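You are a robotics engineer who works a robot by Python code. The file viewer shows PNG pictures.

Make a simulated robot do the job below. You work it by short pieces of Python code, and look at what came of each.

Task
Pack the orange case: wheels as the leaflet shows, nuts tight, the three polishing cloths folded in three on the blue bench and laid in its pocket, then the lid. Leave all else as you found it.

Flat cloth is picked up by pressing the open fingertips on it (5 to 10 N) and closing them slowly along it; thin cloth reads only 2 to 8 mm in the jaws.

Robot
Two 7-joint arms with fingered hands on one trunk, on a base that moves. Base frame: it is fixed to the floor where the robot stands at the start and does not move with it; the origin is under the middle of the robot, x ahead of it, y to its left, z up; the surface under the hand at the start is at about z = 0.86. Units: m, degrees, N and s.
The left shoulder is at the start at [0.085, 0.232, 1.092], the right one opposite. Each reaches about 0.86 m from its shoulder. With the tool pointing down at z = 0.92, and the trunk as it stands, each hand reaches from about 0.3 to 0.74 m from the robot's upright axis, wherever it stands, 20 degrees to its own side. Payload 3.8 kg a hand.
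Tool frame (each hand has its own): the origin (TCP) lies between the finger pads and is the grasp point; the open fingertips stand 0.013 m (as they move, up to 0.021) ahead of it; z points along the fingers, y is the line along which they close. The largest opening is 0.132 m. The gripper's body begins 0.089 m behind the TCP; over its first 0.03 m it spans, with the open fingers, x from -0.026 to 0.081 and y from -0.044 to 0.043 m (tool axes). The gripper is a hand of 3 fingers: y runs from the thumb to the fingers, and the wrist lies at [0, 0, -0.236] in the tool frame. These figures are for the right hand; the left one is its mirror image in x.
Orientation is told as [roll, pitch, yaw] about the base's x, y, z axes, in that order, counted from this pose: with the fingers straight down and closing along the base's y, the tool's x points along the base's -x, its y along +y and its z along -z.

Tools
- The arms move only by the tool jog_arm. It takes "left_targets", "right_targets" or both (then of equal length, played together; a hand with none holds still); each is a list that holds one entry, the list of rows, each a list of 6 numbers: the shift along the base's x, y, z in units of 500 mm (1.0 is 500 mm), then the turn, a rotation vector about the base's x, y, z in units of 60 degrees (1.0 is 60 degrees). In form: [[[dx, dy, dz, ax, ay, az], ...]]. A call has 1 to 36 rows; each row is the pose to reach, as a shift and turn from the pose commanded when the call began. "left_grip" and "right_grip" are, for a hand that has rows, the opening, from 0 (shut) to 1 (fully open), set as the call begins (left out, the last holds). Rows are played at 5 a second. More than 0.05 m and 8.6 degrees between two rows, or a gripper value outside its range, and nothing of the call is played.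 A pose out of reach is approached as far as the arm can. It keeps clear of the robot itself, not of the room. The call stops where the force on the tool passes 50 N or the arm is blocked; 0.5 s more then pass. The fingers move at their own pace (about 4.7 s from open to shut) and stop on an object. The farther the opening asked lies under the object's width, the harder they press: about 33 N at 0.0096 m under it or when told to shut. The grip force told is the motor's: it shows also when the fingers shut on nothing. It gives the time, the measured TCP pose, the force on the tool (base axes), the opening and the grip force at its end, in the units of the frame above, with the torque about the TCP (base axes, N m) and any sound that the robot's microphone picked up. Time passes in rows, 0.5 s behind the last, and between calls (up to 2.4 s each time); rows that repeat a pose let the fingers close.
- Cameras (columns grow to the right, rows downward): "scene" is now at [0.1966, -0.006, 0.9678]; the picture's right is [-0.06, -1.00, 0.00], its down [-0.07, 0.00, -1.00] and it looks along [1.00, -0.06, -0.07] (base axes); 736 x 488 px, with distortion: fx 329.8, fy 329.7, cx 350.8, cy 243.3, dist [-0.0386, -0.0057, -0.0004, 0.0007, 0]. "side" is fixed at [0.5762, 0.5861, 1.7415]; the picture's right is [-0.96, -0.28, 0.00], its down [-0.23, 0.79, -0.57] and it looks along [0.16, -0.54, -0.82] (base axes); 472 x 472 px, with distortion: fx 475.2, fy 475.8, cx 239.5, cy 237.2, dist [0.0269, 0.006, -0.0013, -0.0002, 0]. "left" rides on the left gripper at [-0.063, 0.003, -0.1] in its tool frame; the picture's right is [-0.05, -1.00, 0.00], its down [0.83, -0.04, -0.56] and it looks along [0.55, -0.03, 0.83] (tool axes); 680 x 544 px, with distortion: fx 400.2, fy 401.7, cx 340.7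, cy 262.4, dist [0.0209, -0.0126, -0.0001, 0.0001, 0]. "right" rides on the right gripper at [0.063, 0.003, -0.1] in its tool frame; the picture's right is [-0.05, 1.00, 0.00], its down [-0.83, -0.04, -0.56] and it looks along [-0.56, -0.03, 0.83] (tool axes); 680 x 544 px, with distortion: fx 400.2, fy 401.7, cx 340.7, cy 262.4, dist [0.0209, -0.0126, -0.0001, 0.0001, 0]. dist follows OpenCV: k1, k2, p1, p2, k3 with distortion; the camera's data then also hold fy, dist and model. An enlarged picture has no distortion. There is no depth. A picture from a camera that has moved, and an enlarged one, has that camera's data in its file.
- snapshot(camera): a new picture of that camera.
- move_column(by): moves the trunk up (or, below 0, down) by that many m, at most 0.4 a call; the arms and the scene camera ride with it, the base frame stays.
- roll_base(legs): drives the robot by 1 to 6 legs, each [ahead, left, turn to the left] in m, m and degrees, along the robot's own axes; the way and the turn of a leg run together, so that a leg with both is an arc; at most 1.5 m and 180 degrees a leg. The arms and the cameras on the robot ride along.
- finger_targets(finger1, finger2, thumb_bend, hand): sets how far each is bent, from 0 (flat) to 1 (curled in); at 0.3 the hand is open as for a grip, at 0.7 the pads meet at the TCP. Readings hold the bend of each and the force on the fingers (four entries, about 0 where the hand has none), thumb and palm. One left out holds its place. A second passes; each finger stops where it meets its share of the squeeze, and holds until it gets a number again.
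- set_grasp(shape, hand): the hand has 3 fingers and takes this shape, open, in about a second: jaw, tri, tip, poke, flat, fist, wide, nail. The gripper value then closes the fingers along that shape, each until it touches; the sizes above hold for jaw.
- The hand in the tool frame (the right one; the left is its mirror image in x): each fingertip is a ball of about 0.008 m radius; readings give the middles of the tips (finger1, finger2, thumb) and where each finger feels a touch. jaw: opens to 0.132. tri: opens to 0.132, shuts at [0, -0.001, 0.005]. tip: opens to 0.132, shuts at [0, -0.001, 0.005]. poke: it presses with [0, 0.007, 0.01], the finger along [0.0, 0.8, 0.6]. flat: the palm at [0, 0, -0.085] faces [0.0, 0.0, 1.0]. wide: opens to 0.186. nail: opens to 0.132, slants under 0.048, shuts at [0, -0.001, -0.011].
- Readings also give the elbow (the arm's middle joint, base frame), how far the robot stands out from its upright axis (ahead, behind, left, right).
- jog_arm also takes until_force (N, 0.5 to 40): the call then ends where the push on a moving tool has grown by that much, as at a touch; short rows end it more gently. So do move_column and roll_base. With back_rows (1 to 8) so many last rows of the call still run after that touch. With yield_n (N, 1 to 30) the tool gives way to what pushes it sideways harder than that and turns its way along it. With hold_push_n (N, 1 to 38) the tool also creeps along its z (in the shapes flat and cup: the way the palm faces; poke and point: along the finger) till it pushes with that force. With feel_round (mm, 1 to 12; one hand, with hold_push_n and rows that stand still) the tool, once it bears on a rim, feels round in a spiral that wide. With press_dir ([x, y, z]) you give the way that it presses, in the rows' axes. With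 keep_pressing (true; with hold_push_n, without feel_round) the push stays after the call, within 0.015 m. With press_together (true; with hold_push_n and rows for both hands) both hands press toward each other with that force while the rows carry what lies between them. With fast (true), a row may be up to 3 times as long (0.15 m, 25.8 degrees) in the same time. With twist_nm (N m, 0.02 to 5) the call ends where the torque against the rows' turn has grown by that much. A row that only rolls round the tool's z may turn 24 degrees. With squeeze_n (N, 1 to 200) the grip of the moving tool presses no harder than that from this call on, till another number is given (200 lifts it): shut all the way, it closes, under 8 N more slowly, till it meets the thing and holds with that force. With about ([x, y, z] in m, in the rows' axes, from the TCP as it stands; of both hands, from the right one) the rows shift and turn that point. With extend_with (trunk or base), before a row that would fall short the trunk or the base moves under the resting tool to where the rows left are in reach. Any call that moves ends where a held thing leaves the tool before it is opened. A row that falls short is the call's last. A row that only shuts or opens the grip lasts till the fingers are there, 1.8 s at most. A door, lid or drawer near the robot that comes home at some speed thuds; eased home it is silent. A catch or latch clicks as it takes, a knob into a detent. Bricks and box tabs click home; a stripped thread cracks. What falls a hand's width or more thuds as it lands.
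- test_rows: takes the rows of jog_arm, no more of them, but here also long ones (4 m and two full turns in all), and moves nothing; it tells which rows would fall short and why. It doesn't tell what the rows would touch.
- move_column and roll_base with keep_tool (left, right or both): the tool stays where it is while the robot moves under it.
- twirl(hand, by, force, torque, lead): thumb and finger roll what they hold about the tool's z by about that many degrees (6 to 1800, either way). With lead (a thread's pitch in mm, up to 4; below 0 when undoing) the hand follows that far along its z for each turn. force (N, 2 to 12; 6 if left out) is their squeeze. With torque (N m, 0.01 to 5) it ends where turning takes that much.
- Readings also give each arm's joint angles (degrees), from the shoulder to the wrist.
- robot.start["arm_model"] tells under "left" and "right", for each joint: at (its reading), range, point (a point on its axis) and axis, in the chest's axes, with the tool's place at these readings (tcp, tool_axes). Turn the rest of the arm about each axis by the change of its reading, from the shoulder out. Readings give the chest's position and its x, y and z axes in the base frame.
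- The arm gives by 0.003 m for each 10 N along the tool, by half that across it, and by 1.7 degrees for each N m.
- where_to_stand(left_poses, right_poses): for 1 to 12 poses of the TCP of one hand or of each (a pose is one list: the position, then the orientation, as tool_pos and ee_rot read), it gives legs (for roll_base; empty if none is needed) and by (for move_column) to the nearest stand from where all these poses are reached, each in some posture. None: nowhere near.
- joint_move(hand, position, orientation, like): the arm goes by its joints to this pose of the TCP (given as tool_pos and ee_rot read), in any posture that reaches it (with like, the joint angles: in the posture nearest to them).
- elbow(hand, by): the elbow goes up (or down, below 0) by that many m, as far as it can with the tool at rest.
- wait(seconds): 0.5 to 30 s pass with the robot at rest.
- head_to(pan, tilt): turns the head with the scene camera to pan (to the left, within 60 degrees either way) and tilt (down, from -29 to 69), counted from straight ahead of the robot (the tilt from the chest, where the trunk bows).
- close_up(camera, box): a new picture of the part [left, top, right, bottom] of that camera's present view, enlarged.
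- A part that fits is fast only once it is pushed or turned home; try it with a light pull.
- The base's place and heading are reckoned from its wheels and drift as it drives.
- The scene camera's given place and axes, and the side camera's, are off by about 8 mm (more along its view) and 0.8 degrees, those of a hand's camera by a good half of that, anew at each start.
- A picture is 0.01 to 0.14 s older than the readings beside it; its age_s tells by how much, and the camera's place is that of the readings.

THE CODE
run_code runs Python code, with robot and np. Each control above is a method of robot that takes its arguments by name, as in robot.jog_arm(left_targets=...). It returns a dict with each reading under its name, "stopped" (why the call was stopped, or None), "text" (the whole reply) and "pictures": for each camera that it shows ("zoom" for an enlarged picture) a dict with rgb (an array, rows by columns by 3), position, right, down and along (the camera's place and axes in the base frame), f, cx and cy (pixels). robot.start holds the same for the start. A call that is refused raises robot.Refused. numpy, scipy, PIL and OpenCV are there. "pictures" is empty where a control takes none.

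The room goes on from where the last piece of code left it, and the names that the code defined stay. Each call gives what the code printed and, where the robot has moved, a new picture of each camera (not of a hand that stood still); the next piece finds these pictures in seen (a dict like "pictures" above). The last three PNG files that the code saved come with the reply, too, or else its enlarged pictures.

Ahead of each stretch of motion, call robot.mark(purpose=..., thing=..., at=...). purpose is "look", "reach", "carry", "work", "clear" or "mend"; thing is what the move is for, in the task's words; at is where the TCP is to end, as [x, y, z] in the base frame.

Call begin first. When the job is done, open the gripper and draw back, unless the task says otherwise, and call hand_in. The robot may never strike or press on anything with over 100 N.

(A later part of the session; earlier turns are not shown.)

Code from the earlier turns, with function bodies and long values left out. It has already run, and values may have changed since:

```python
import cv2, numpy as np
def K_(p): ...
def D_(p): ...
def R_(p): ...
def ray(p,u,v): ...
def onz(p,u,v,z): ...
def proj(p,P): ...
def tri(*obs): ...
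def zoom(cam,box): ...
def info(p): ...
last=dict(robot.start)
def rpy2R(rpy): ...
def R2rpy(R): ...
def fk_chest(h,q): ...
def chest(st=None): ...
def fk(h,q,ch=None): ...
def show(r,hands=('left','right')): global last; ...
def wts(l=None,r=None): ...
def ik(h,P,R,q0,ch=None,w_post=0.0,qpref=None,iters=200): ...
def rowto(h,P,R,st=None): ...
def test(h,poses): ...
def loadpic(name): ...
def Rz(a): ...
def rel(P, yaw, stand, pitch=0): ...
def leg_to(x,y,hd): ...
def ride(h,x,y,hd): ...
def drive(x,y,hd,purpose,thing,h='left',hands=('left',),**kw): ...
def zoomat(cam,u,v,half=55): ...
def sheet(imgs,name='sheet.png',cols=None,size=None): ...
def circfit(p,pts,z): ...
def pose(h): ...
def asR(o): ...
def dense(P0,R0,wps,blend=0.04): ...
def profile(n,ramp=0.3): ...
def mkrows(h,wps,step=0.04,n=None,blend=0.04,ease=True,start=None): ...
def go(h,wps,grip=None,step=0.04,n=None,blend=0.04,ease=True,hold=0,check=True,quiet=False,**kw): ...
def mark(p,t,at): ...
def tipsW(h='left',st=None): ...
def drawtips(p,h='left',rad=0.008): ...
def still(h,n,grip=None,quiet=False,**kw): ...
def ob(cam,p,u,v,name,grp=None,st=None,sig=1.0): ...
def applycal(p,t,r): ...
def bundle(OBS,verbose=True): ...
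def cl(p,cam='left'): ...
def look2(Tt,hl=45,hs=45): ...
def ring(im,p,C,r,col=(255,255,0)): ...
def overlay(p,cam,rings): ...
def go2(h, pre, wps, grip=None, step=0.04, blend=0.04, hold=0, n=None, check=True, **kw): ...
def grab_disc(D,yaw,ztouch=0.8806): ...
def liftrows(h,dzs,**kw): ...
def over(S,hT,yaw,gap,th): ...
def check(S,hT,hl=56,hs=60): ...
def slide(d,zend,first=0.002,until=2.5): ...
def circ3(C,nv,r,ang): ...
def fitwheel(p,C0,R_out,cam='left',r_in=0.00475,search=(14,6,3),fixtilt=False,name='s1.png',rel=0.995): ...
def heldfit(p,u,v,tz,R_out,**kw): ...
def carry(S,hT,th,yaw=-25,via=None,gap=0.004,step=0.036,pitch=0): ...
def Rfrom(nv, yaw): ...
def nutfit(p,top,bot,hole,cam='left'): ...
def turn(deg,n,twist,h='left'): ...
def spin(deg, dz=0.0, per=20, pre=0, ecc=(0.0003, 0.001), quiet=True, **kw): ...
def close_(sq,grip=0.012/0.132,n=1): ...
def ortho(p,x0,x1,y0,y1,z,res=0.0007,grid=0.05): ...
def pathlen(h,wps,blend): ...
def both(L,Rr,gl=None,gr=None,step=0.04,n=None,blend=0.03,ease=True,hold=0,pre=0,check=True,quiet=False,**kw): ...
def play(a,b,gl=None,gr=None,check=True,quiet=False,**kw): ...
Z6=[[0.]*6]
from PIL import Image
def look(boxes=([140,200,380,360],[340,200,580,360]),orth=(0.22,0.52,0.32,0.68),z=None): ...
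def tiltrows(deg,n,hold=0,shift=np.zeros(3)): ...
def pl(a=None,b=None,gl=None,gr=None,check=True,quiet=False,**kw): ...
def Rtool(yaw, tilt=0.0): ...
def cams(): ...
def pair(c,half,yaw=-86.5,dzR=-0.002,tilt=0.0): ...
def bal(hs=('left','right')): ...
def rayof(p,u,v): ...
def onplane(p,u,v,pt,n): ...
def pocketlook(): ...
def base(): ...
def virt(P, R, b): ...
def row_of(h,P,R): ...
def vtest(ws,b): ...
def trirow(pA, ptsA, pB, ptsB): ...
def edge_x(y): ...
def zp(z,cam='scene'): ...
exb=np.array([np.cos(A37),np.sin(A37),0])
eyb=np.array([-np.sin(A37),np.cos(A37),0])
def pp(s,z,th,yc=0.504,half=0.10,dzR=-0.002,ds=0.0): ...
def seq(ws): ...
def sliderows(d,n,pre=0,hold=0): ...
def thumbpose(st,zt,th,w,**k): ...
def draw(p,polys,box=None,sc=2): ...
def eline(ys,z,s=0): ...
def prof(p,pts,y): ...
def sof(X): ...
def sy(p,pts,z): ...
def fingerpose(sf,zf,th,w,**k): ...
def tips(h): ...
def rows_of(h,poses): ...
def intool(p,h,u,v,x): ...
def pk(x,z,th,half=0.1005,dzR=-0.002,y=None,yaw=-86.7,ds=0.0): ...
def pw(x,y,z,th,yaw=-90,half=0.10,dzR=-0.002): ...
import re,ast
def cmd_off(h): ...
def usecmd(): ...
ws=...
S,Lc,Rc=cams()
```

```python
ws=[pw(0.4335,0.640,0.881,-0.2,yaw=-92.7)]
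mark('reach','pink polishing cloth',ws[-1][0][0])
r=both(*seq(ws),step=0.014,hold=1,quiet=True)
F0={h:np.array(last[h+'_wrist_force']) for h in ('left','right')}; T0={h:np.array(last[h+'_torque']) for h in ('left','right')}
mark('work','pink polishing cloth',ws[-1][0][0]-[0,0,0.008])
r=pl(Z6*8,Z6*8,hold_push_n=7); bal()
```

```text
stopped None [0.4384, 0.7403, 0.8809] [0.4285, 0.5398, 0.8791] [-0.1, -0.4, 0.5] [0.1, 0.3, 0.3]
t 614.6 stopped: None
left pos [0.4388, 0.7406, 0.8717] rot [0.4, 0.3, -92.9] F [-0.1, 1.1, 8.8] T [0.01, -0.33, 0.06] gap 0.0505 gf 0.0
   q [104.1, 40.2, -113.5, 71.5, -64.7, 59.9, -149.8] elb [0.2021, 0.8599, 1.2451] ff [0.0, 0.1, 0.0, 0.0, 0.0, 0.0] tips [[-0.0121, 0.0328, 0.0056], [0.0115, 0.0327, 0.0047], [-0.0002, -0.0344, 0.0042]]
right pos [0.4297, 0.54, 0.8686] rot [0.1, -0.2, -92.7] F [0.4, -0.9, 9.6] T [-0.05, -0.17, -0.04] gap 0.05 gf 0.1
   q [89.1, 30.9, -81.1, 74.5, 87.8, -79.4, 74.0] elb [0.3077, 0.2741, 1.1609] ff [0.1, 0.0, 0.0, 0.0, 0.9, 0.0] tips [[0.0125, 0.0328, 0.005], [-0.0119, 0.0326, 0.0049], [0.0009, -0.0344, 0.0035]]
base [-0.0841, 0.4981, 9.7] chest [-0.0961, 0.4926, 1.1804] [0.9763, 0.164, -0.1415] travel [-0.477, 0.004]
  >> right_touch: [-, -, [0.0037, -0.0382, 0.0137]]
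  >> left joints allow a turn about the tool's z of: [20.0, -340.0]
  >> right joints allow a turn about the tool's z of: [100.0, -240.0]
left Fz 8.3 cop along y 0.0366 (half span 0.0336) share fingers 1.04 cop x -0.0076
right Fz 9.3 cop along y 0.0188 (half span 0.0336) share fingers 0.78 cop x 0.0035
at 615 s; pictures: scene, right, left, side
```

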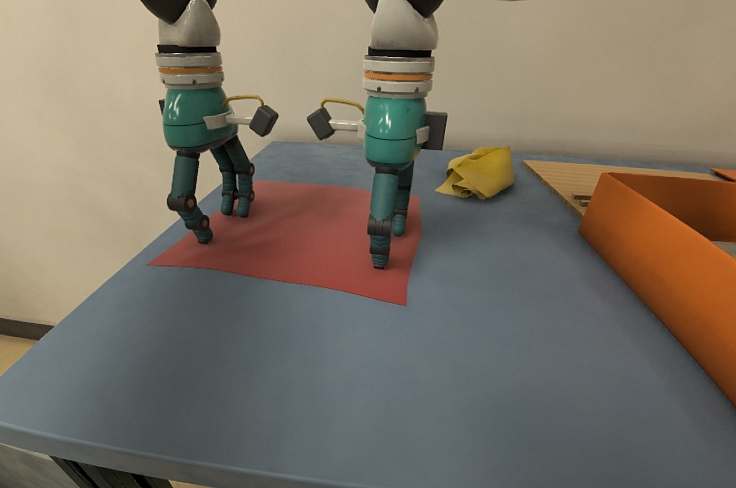

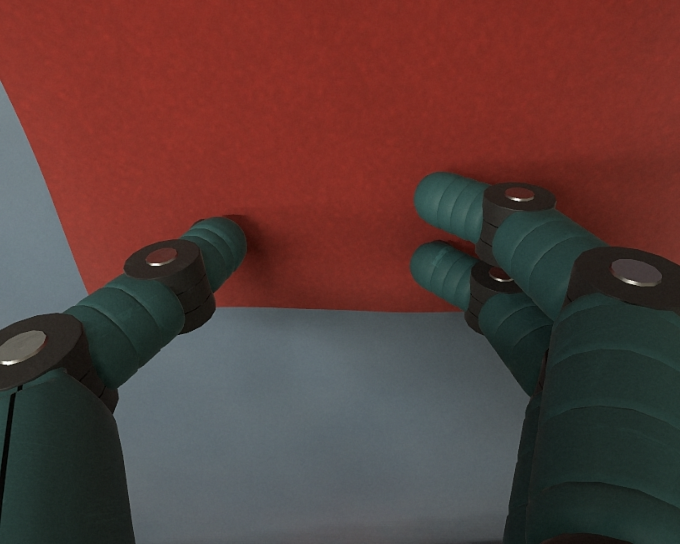

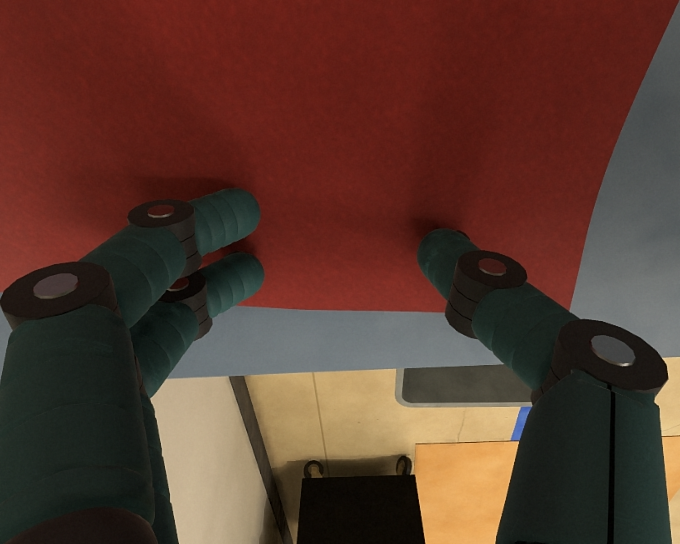

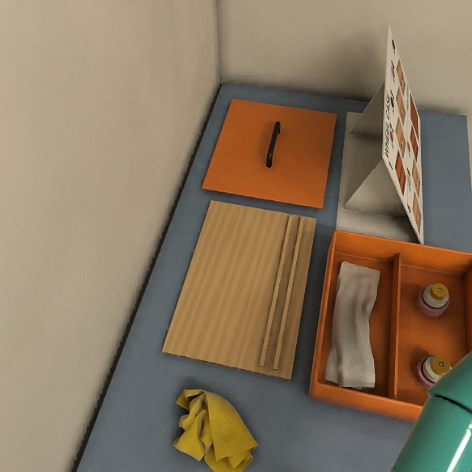

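```python
r=pl(tiltrows(-1.0,1,2),tiltrows(-0.45,1,2),hold_push_n=7); bal()
r=pl(Z6*6,Z6*6,gl=0.026/0.132,gr=0.026/0.132,hold_push_n=7,squeeze_n=7); bal()
```

```text
t 615.3 stopped: None
left pos [0.4387, 0.7404, 0.8719] rot [0.9, 0.3, -92.7] F [-0.8, 0.3, 4.9] T [0.07, -0.1, 0.02] gap 0.0498 gf 0.0
   q [104.4, 40.6, -113.7, 72.5, -65.2, 59.1, -149.0] elb [0.2009, 0.8619, 1.2469] ff [0.0, 0.0, 0.0, 0.0, 0.1, 0.1] tips [[-0.0121, 0.0328, 0.0056], [0.0115, 0.0327, 0.0047], [-0.0002, -0.0344, 0.0042]]
right pos [0.4292, 0.5401, 0.8687] rot [0.3, -0.1, -92.7] F [0.5, -0.7, 5.1] T [0.0, -0.04, -0.02] gap 0.0498 gf 0.1
   q [89.2, 31.1, -81.1, 75.2, 87.6, -79.3, 74.5] elb [0.3087, 0.2731, 1.162] ff [0.0, 0.0, 0.0, 0.0, 1.1, 0.0] tips [[0.0125, 0.0328, 0.005], [-0.0119, 0.0326, 0.0049], [0.0009, -0.0344, 0.0035]]
base [-0.0842, 0.4981, 9.7] chest [-0.0955, 0.4929, 1.18] [0.976, 0.164, -0.1433] travel [-0.477, 0.004]
  >> right_touch: [-, -, [0.0019, -0.038, 0.0149]]
  >> left joints allow a turn about the tool's z of: [20.0, -340.0]
  >> right joints allow a turn about the tool's z of: [100.0, -240.0]
left Fz 4.4 cop along y 0.0179 (half span 0.0336) share fingers 0.77 cop x -0.0011
right Fz 4.8 cop along y 0.0087 (half span 0.0336) share fingers 0.63 cop x 0.0154
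t 617.3 stopped: None
left pos [0.4386, 0.7395, 0.8704] rot [0.8, 0.2, -92.8] F [-0.7, -0.2, 9.3] T [0.05, -0.05, 0.01] gap 0.0225 gf 1.0
   q [104.1, 40.4, -113.6, 72.2, -65.1, 59.1, -149.2] elb [0.2008, 0.8609, 1.245] ff [0.0, 0.1, 0.0, 0.0, 4.5, 0.0] tips [[-0.0126, 0.0164, 0.0042], [0.0125, 0.0161, 0.0037], [-0.0001, -0.0174, 0.0028]]
right pos [0.4296, 0.5402, 0.8675] rot [0.3, -0.1, -92.7] F [0.7, -0.2, 9.9] T [-0.07, -0.01, -0.02] gap 0.0225 gf 0.9
   q [88.9, 30.9, -81.1, 74.7, 87.5, -79.2, 74.2] elb [0.3081, 0.2741, 1.1599] ff [0.1, 0.1, 0.0, 0.1, 2.2, 0.0] tips [[0.0124, 0.0171, 0.003], [-0.0116, 0.0167, 0.004], [-0.0002, -0.0157, 0.0021]]
base [-0.0841, 0.4981, 9.7] chest [-0.0963, 0.4927, 1.1804] [0.9763, 0.164, -0.1414] travel [-0.477, 0.004]
  >> left_touch: [-, -, [-0.0022, -0.0191, 0.013]]
  >> right_touch: [-, -, [0.0013, -0.0176, 0.0137]]
  >> left joints allow a turn about the tool's z of: [20.0, -340.0]
  >> right joints allow a turn about the tool's z of: [100.0, -240.0]
left Fz 8.8 cop along y 0.0032 (half span 0.0169) share fingers 0.60 cop x -0.0024
right Fz 9.6 cop along y 0.0014 (half span 0.0164) share fingers 0.54 cop x -0.0004
at 617 s; pictures: scene, right, left, side
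```

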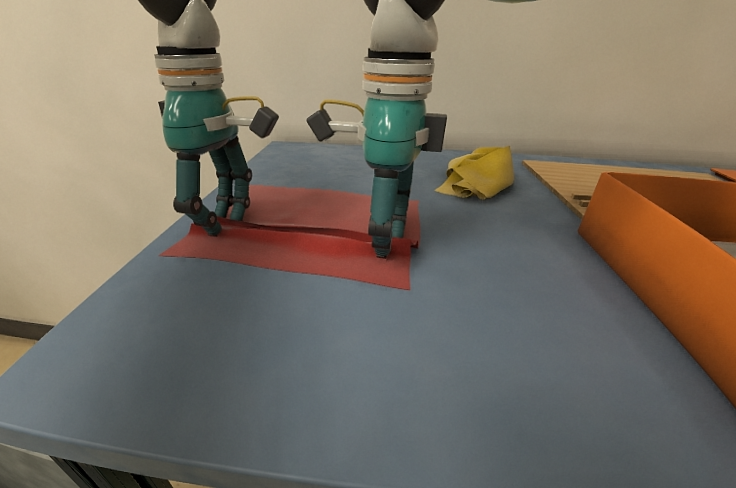

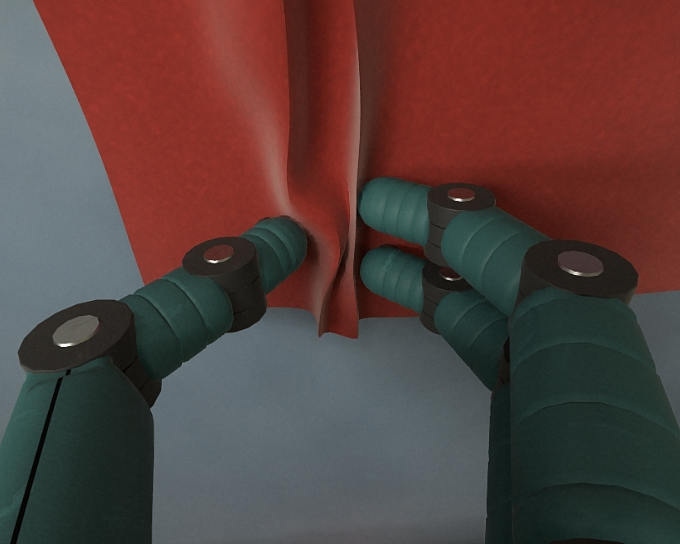

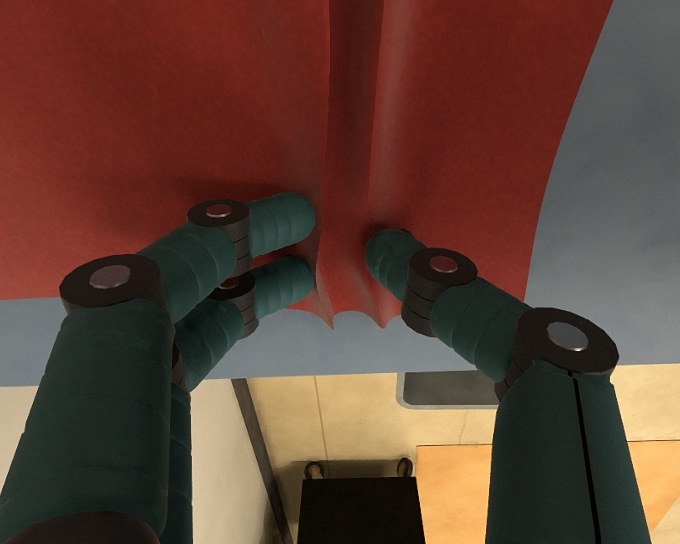

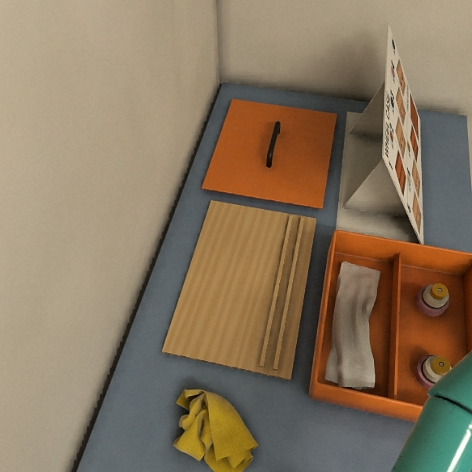

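```python
r=pl(Z6*8,Z6*8,gl=0,gr=0,hold_push_n=6,squeeze_n=7)
a=zoom('left',[240,120,460,360]); b=zoom('right',[220,120,440,360]); c=zoom('scene',[150,170,440,300]); sheet([a,b,c],'a_sheet.png',cols=2)
```

```text
t 619.1 stopped: None
left pos [0.4389, 0.7395, 0.8698] rot [0.9, 0.3, -92.8] F [0.6, 0.4, 6.8] T [0.04, -0.09, 0.02] gap 0.009 gf 7.4
   q [104.0, 40.3, -113.6, 72.2, -65.3, 59.1, -149.0] elb [0.2008, 0.8609, 1.245] ff [0.1, 0.1, 0.0, 0.0, 0.8, 0.1] tips [[-0.0123, 0.0084, 0.003], [0.0113, 0.0081, 0.0024], [-0.0004, -0.0094, 0.0022]]
right pos [0.4293, 0.5405, 0.8675] rot [0.3, -0.1, -92.7] F [0.8, -0.2, 7.6] T [-0.02, -0.01, -0.03] gap 0.0073 gf 7.2
   q [88.9, 30.9, -81.0, 74.8, 87.4, -79.2, 74.3] elb [0.3081, 0.2741, 1.1599] ff [0.1, 0.0, 0.0, 0.0, 0.0, 0.0] tips [[0.0125, 0.009, 0.0037], [-0.0126, 0.0089, 0.004], [0.0002, -0.0076, 0.0019]]
base [-0.0842, 0.4981, 9.7] chest [-0.0961, 0.4928, 1.1804] [0.9763, 0.164, -0.1415] travel [-0.477, 0.004]
  >> left_touch: [-, -, [-0.0038, -0.0097, 0.0121]]
  >> left joints allow a turn about the tool's z of: [20.0, -340.0]
  >> right joints allow a turn about the tool's z of: [100.0, -240.0]
at 619 s; pictures: scene, right, left, side, a_sheet.png
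```

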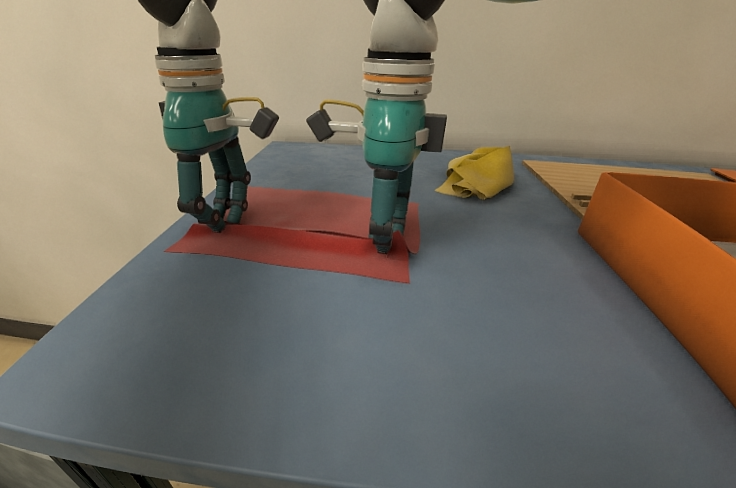

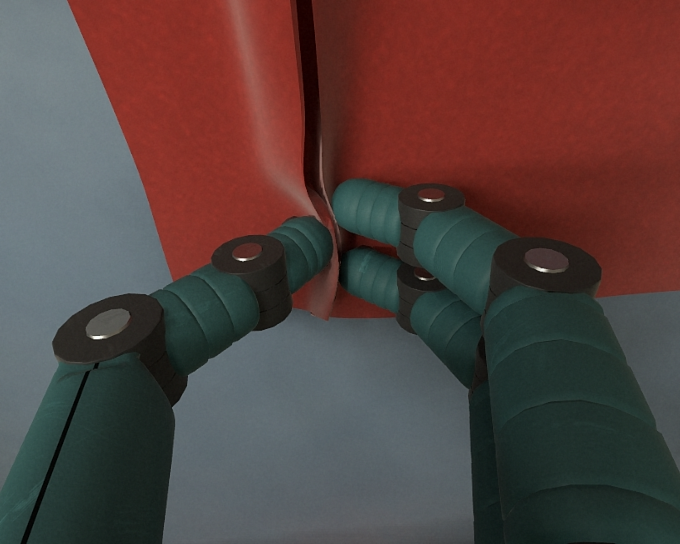

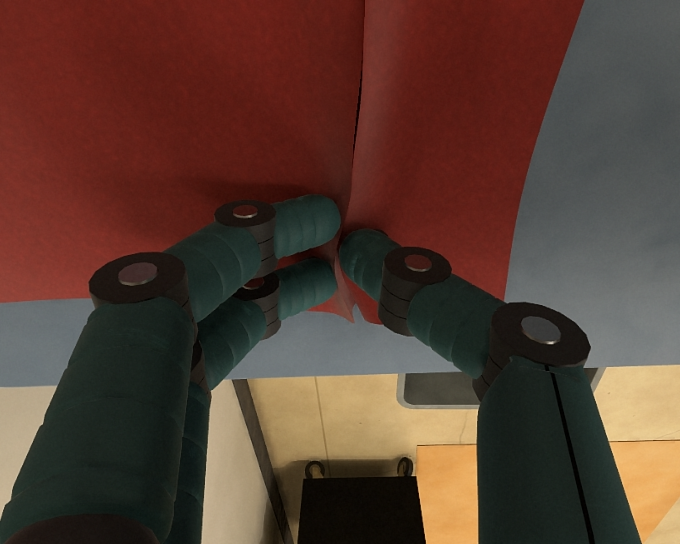

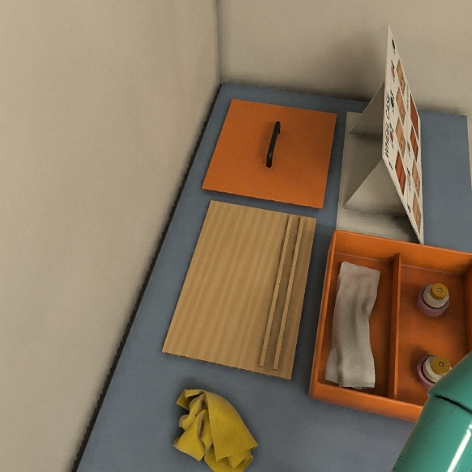

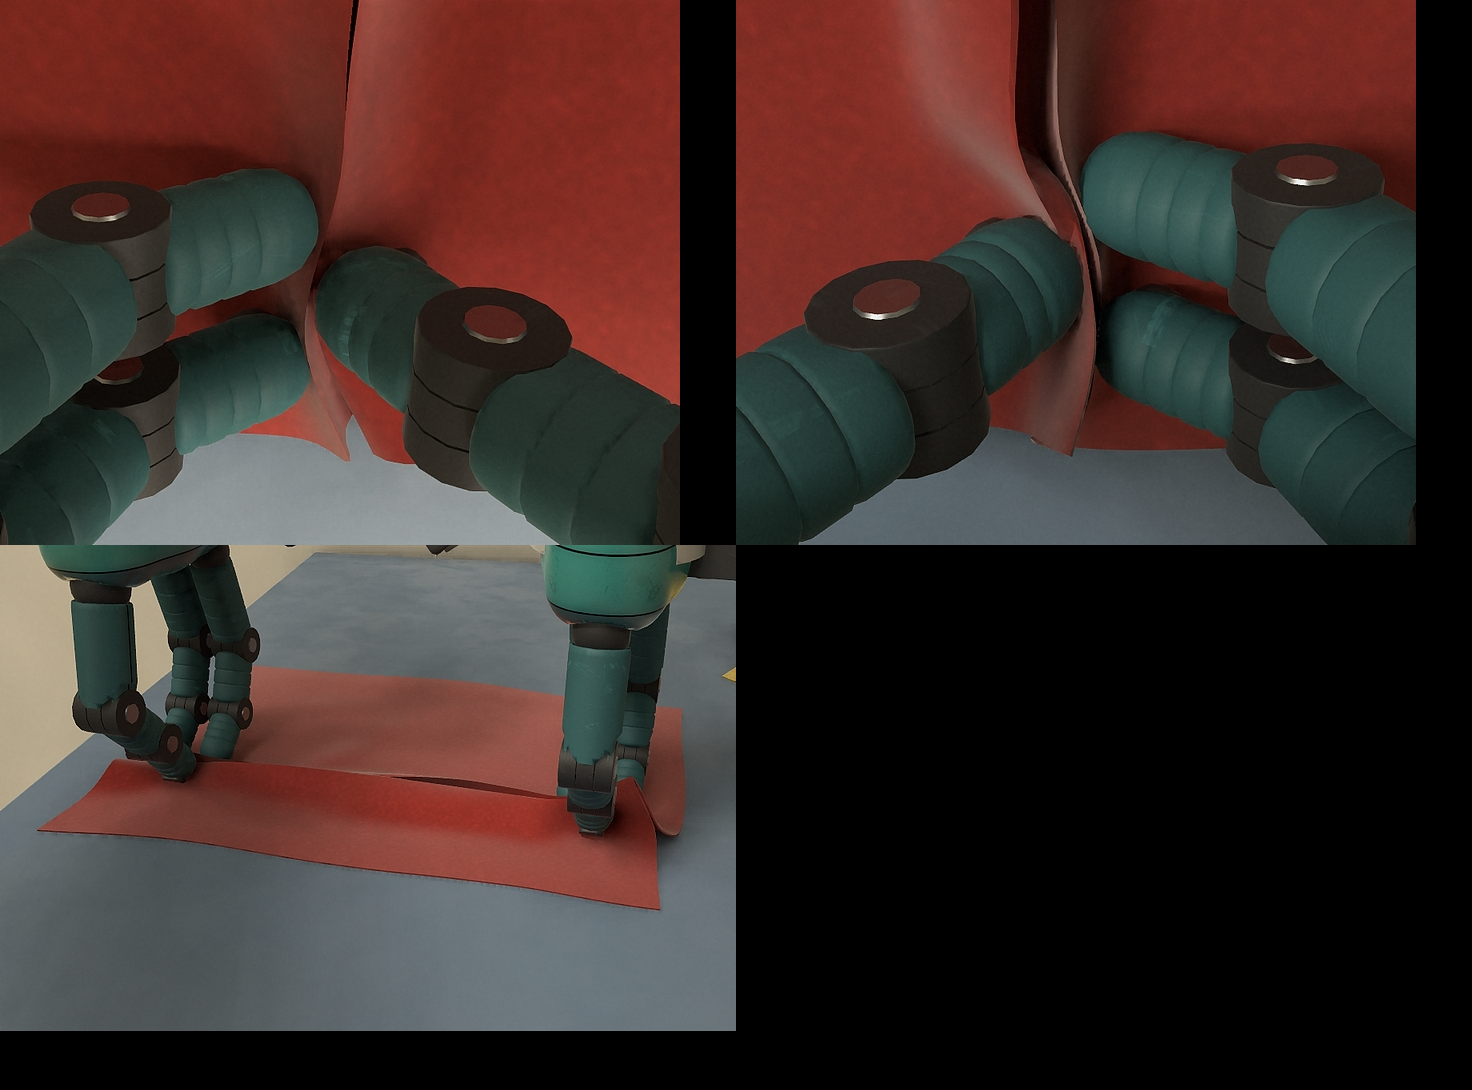

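```python
usecmd()
ws=[pw(0.434,0.640,0.90,0,yaw=-92.7),pw(0.445,0.635,0.97,0,yaw=-91),pw(0.448,0.60,1.05,0,yaw=-82)]
mark('carry','pink polishing cloth',ws[-1][0][0])
r=both(*seq(ws),gl=0,gr=0,step=0.02,blend=0.02,hold=2,squeeze_n=12)
```

```text
cmd offsets {'left': array([-0.0003,  0.0014, -0.003 ]), 'right': array([-0.0007, -0.0004, -0.0027])}
t 622.2 stopped: None
left pos [0.4341, 0.6981, 1.0504] rot [-0.1, 0.0, -82.2] F [-0.1, -0.6, 0.5] T [0.0, -0.05, 0.02] gap 0.002 gf 11.9
   q [120.3, 43.1, -107.8, 72.5, -56.4, 77.2, -137.5] elb [0.179, 0.8451, 1.337] ff [0.0, 0.0, 0.1, 0.0, 0.0, 0.1] tips [[-0.0115, 0.0069, 0.0053], [0.0123, 0.0065, 0.0043], [0.0004, -0.0067, 0.0017]]
right pos [0.4619, 0.5015, 1.0477] rot [-0.2, 0.2, -82.1] F [0.1, 0.7, 0.3] T [0.0, 0.01, -0.02] gap 0.0047 gf 11.9
   q [101.4, 39.5, -72.1, 71.6, 97.8, -95.7, 55.7] elb [0.3049, 0.2492, 1.2501] ff [0.0, 0.1, 0.0, 0.0, 0.0, 0.0] tips [[0.0117, 0.0083, 0.0036], [-0.0126, 0.0089, 0.004], [0.0006, -0.0067, 0.0016]]
base [-0.0842, 0.4982, 9.7] chest [-0.0954, 0.493, 1.1804] [0.9763, 0.164, -0.1413] travel [-0.477, 0.004]
  >> left joints allow a turn about the tool's z of: [40.0, -330.0]
  >> right joints allow a turn about the tool's z of: [120.0, -220.0]
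at 622 s; pictures: scene, right, left, side
```

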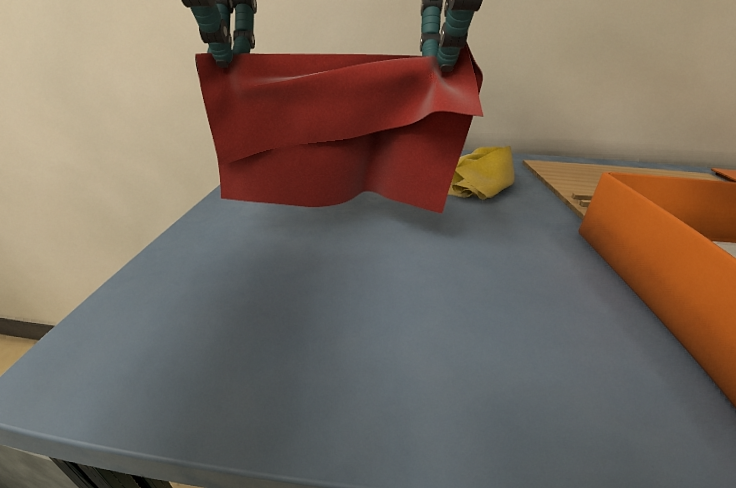

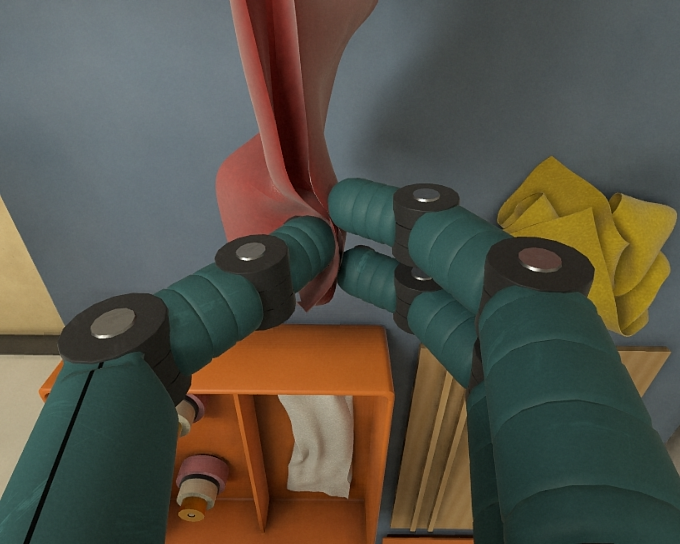

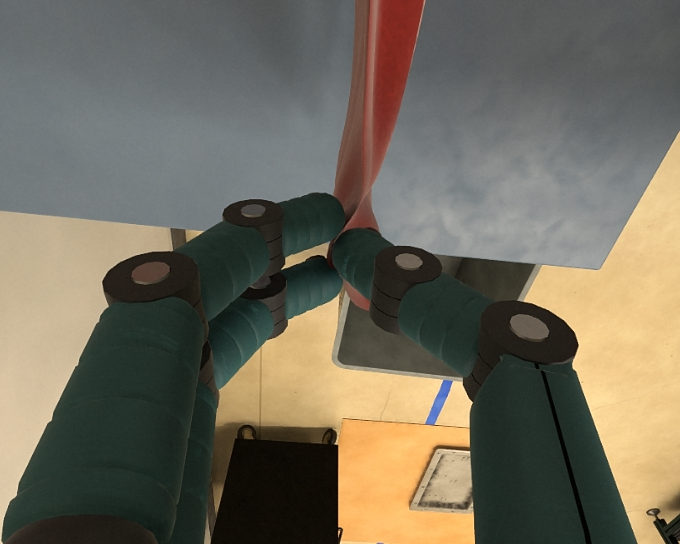

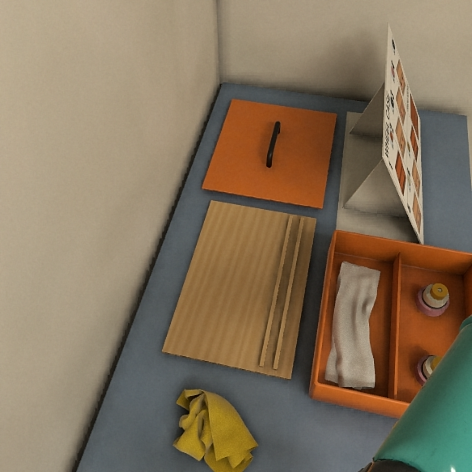

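```python
S,Lc,Rc=cams()
PLp,PRp=np.array(last['left_tool_pos']),np.array(last['right_tool_pos']); u_=(PLp-PRp); u_[2]=0; u_/=np.linalg.norm(u_); n_=np.array([u_[1],-u_[0],0]); C=(PLp+PRp)/2
def hang(pts,off=0):
    for nm,u,v in pts:
        X=onplane(S,u,v,C+n_*off,n_); print(nm,'along %.3f  below TCP %.3f'%((X-C)@u_,C[2]-X[2]))
hang([('crest L',197,54),('crest mid',330,55),('crest R',470,47),('bottom L',221,198),('bottom',310,207),('bottom mid',368,191),('bottom R',443,212)])
hang([('T L',228,164),('T',280,148),('T mid',350,138),('T',420,118),('T R',483,115)],-0.012)
z=zoom('scene',[180,30,500,230]); sheet([z],'a_sheet.png')
```

```text
crest L along 0.126  below TCP 0.000
crest mid along 0.003  below TCP 0.001
crest R along -0.124  below TCP -0.009
bottom L along 0.129  below TCP 0.146
bottom along 0.027  below TCP 0.154
bottom mid along -0.038  below TCP 0.133
bottom R along -0.125  below TCP 0.156
T L along 0.109  below TCP 0.102
T along 0.053  below TCP 0.084
T mid along -0.017  below TCP 0.072
T along -0.084  below TCP 0.052
T R along -0.144  below TCP 0.047
at 623 s; pictures: a_sheet.png
```

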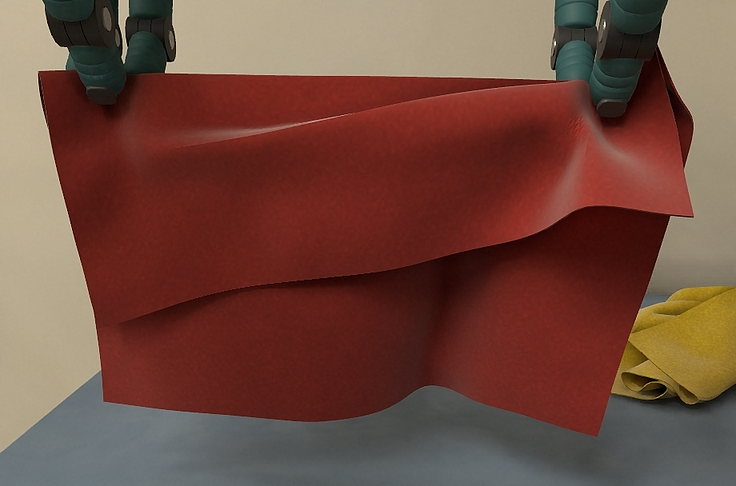

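```python
mark('carry','pink polishing cloth',[0.29,0.61,1.05])
r=robot.roll_base(legs=[list(map(float,leg_to(-0.25,0.478,4.0)))]); show(r)
S,Lc,Rc=cams()
```

```text
t 625.3 stopped: None
left pos [0.2868, 0.6239, 1.0494] rot [-0.2, 0.0, -88.1] F [0.0, -0.9, 0.4] T [0.04, -0.02, 0.02] gap 0.002 gf 11.3
   q [120.2, 43.1, -107.8, 72.5, -56.4, 77.2, -137.5] elb [0.0481, 0.7962, 1.337] ff [0.0, 0.0, 0.1, 0.1, 0.0, 0.0] tips [[-0.0115, 0.0069, 0.0053], [0.0123, 0.0065, 0.0043], [0.0004, -0.0067, 0.0017]]
right pos [0.2944, 0.4256, 1.0465] rot [-0.2, 0.1, -88.0] F [0.1, 0.7, 0.3] T [-0.01, 0.01, -0.01] gap 0.0047 gf 12.3
   q [101.4, 39.5, -72.1, 71.6, 97.8, -95.7, 55.7] elb [0.112, 0.1898, 1.2499] ff [0.0, 0.0, 0.0, 0.0, 0.0, 0.1] tips [[0.0117, 0.0083, 0.0036], [-0.0126, 0.0089, 0.004], [0.0006, -0.0067, 0.0016]]
base [-0.2493, 0.4783, 3.6] chest [-0.2607, 0.4741, 1.1807] [0.9879, 0.0631, -0.1419] travel [-0.478, 0.004]
at 626 s; pictures: scene, right, left, side
```

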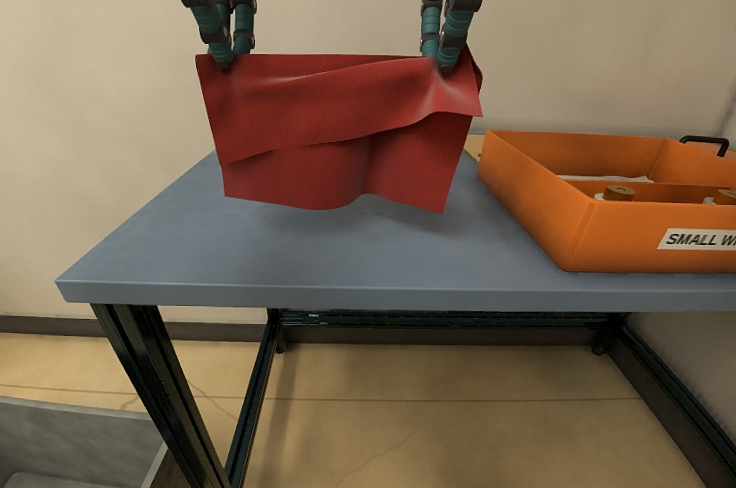

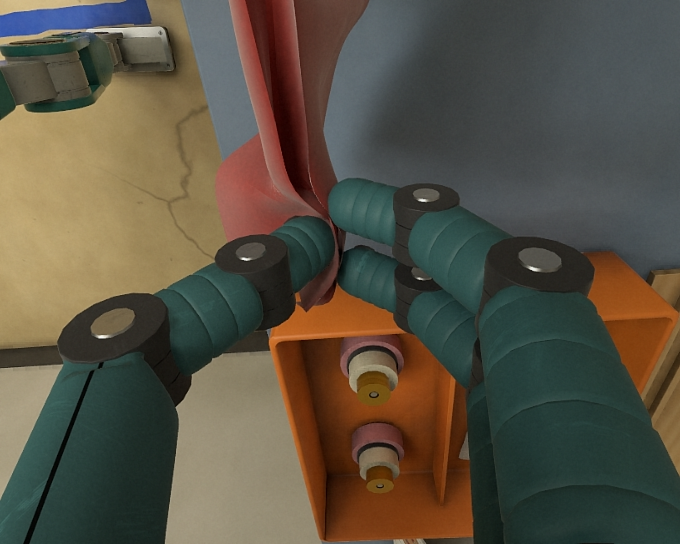

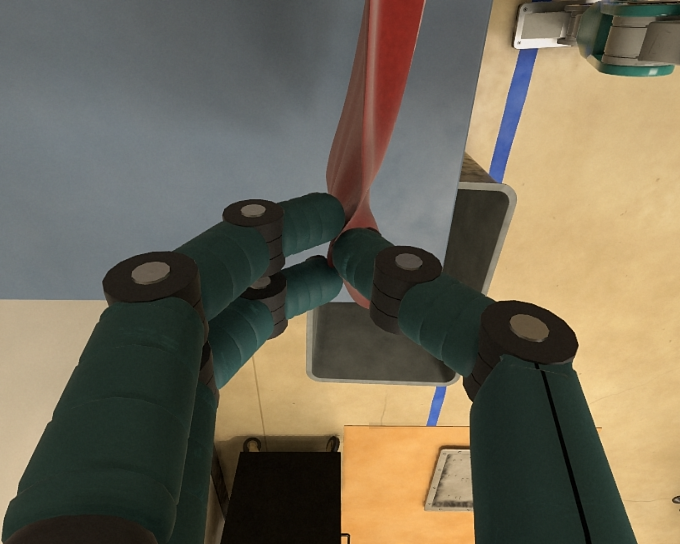

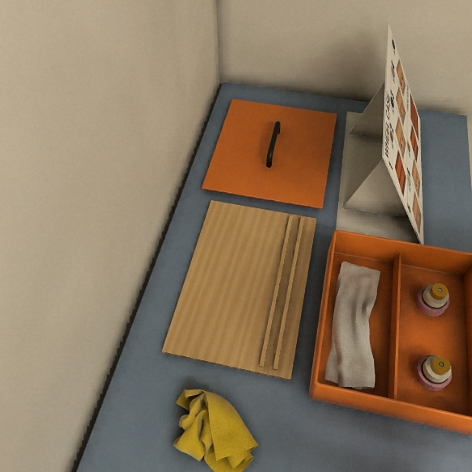

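```python
def edgefit(p,guess,z=0.857,half=8):
    # bright chamfer / silhouette: strongest gradient along rows for hand cams
    out=[]
    g=p['rgb'].astype(float)
    for u,v in guess:
        row=g[int(v),int(u)-half:int(u)+half+1]; d=np.linalg.norm(np.diff(row,axis=0),axis=1); k=np.argmax(d)
        w=d[max(k-1,0):k+2]; kk=(w*np.arange(max(k-1,0),max(k-1,0)+len(w))).sum()/w.sum()
        out.append(onz(p,int(u)-half+kk+0.5,v,z))
    return np.array(out)
EL=edgefit(Lc,[(491,10),(481,60),(472,110),(465,145)],0.856); ER=edgefit(Rc,[(183,15),(195,60),(208,105),(219,150)],0.856)
for X in np.r_[EL,ER]: print(X.round(4),'s %.4f'%sof(X))
print('scene',[ (round(sof(onz(S,u,v,0.857)),4),round(onz(S,u,v,0.857)[1],3)) for u,v in [(57,281),(250,283),(450,286),(730,290)]])
```

```text
[0.1928 0.5561 0.856 ] s 0.0014
[0.191  0.5843 0.856 ] s 0.0014
[0.1892 0.6162 0.856 ] s 0.0018
[0.1875 0.6412 0.856 ] s 0.0016
[0.2002 0.4779 0.856 ] s 0.0038
[0.2017 0.453  0.856 ] s 0.0037
[0.2039 0.425  0.856 ] s 0.0041
[0.2063 0.3935 0.856 ] s 0.0044
scene [(np.float64(0.0015), np.float64(0.789)), (np.float64(0.0041), np.float64(0.597)), (np.float64(0.003), np.float64(0.403)), (np.float64(-0.0035), np.float64(0.106))]
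at 626 s; pictures: none, as the robot has not moved
```

```python
def setedge(x0,ang):
    global EX0,EANG,exb,eyb
    EX0,EANG=x0,ang; a=np.radians(ang); exb=np.array([np.cos(a),np.sin(a),0]); eyb=np.array([-np.sin(a),np.cos(a),0])
def edge_x(y): return EX0-(y-0.5)*np.tan(np.radians(EANG))
def pp(s,z,th,yc=0.504,half=0.10,dzR=-0.002,ds=0.0):
    c=np.array([edge_x(yc),yc,z])+exb*s
    L,R=pair(c,half,yaw=-90+EANG,dzR=dzR,tilt=-th)
    return (L[0]+exb*ds,L[1]),(R[0]-exb*ds,R[1])
setedge(0.198,4.4)
H=0.0995
ws=[pp(0.02,1.045,0,yc=0.51,half=H),pp(-0.035,1.025,0,half=H),pp(-0.035,0.98,0,half=H,dzR=0.0),pp(-0.015,0.968,0,half=H,dzR=0.002),pp(0.02,0.955,0,half=H,dzR=0.002)]
mark('carry','pink polishing cloth',ws[-1][0][0])
r=both(*seq(ws),step=0.018,blend=0.02,hold=2)
z=zoom('scene',[170,130,530,370]); sheet([z],'a_sheet.png')
```

```text
t 631.1 stopped: None
left pos [0.2094, 0.6051, 0.9559] rot [0.1, 0.0, -85.7] F [-0.3, -1.3, 0.3] T [0.09, -0.08, 0.02] gap 0.002 gf 11.6
   q [118.2, 45.8, -113.1, 96.6, -64.8, 60.5, -118.0] elb [0.0451, 0.815, 1.3279] ff [0.0, 0.0, 0.0, 0.1, 0.1, 0.1] tips [[-0.0115, 0.0069, 0.0053], [0.0123, 0.0065, 0.0043], [0.0004, -0.0067, 0.0017]]
right pos [0.2248, 0.4061, 0.9575] rot [0.0, 0.3, -85.8] F [-0.5, 0.8, -0.2] T [0.0, -0.08, -0.01] gap 0.0047 gf 12.1
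   q [90.9, 47.2, -73.9, 96.0, 92.1, -87.2, 67.0] elb [0.101, 0.133, 1.2058] ff [0.0, 0.0, 0.1, 0.0, 0.0, 0.1] tips [[0.0117, 0.0083, 0.0036], [-0.0126, 0.0089, 0.004], [0.0006, -0.0067, 0.0016]]
base [-0.2495, 0.4782, 3.6] chest [-0.262, 0.4741, 1.1809] [0.9883, 0.0632, -0.139] travel [-0.478, 0.004]
  >> left joints allow a turn about the tool's z of: [60.0, -310.0]
  >> right joints allow a turn about the tool's z of: [100.0, -230.0]
at 631 s; pictures: scene, right, left, side, a_sheet.png
```

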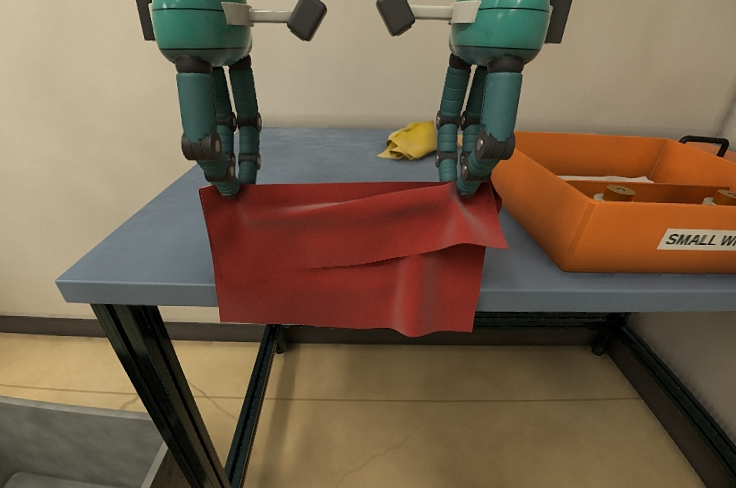

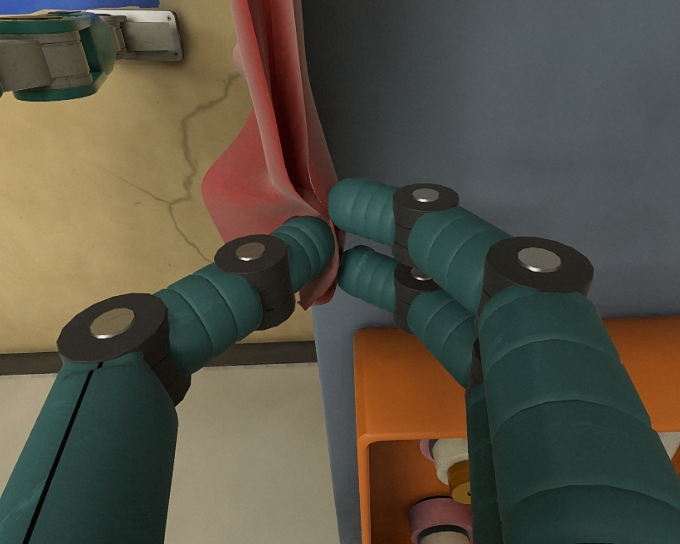

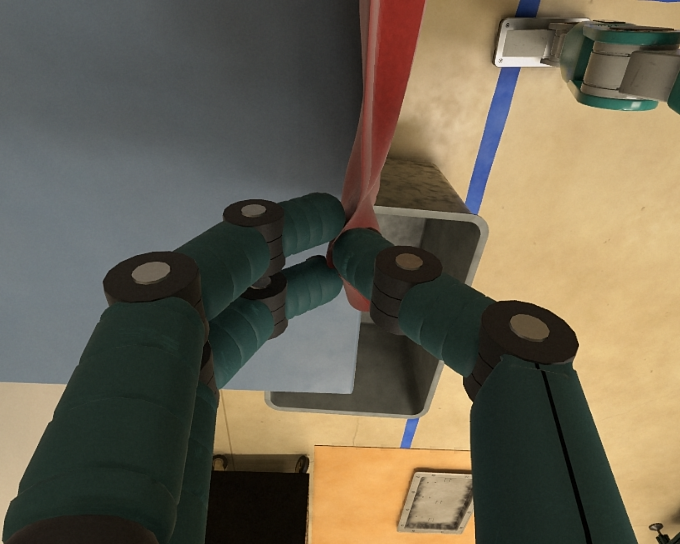

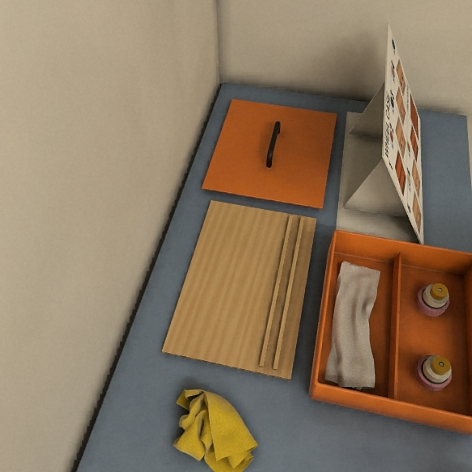

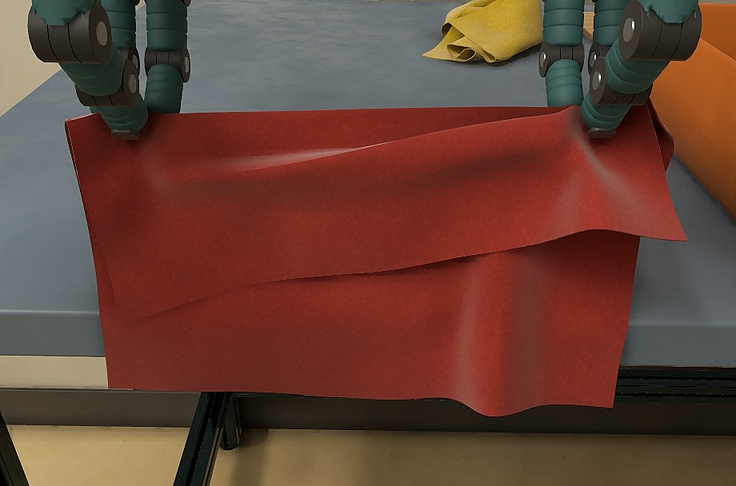

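```python
ws=[pp(0.062,0.935,0,half=H,dzR=0.001),pp(0.10,0.902,-2,half=H,ds=-0.002,dzR=0),pp(0.128,0.881,-5,half=H,ds=-0.003)]
mark('carry','pink polishing cloth',ws[-1][0][0])
r=both(*seq(ws),step=0.016,blend=0.02,hold=2)
z=zoom('scene',[190,170,510,330]); sheet([z],'a_sheet.png')
S,Lc,Rc=cams()
```

```text
t 634.1 stopped: None
left pos [0.3148, 0.6123, 0.881] rot [-5.0, 0.1, -85.5] F [0.1, -0.8, 0.6] T [0.02, -0.02, 0.02] gap 0.002 gf 12.1
   q [101.4, 28.1, -108.0, 51.9, -59.3, 71.9, -142.8] elb [0.0871, 0.7483, 1.2161] ff [0.0, 0.0, 0.1, 0.0, 0.1, 0.0] tips [[-0.0115, 0.0069, 0.0053], [0.0123, 0.0065, 0.0043], [0.0004, -0.0067, 0.0017]]
right pos [0.3354, 0.415, 0.8792] rot [-4.9, -0.2, -85.3] F [-0.1, 0.7, 0.5] T [-0.01, -0.02, -0.01] gap 0.0047 gf 11.9
   q [88.6, 25.9, -75.6, 47.1, 90.7, -86.5, 37.3] elb [0.1169, 0.2408, 1.1541] ff [0.0, 0.0, 0.0, 0.0, 0.0, 0.0] tips [[0.0117, 0.0083, 0.0036], [-0.0126, 0.0089, 0.004], [0.0006, -0.0067, 0.0016]]
base [-0.2495, 0.4782, 3.6] chest [-0.2618, 0.4742, 1.1808] [0.9882, 0.0631, -0.1397] travel [-0.478, 0.004]
  >> left joints allow a turn about the tool's z of: [30.0, -330.0]
  >> right joints allow a turn about the tool's z of: [130.0, -210.0]
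at 634 s; pictures: scene, right, left, side, a_sheet.png
```

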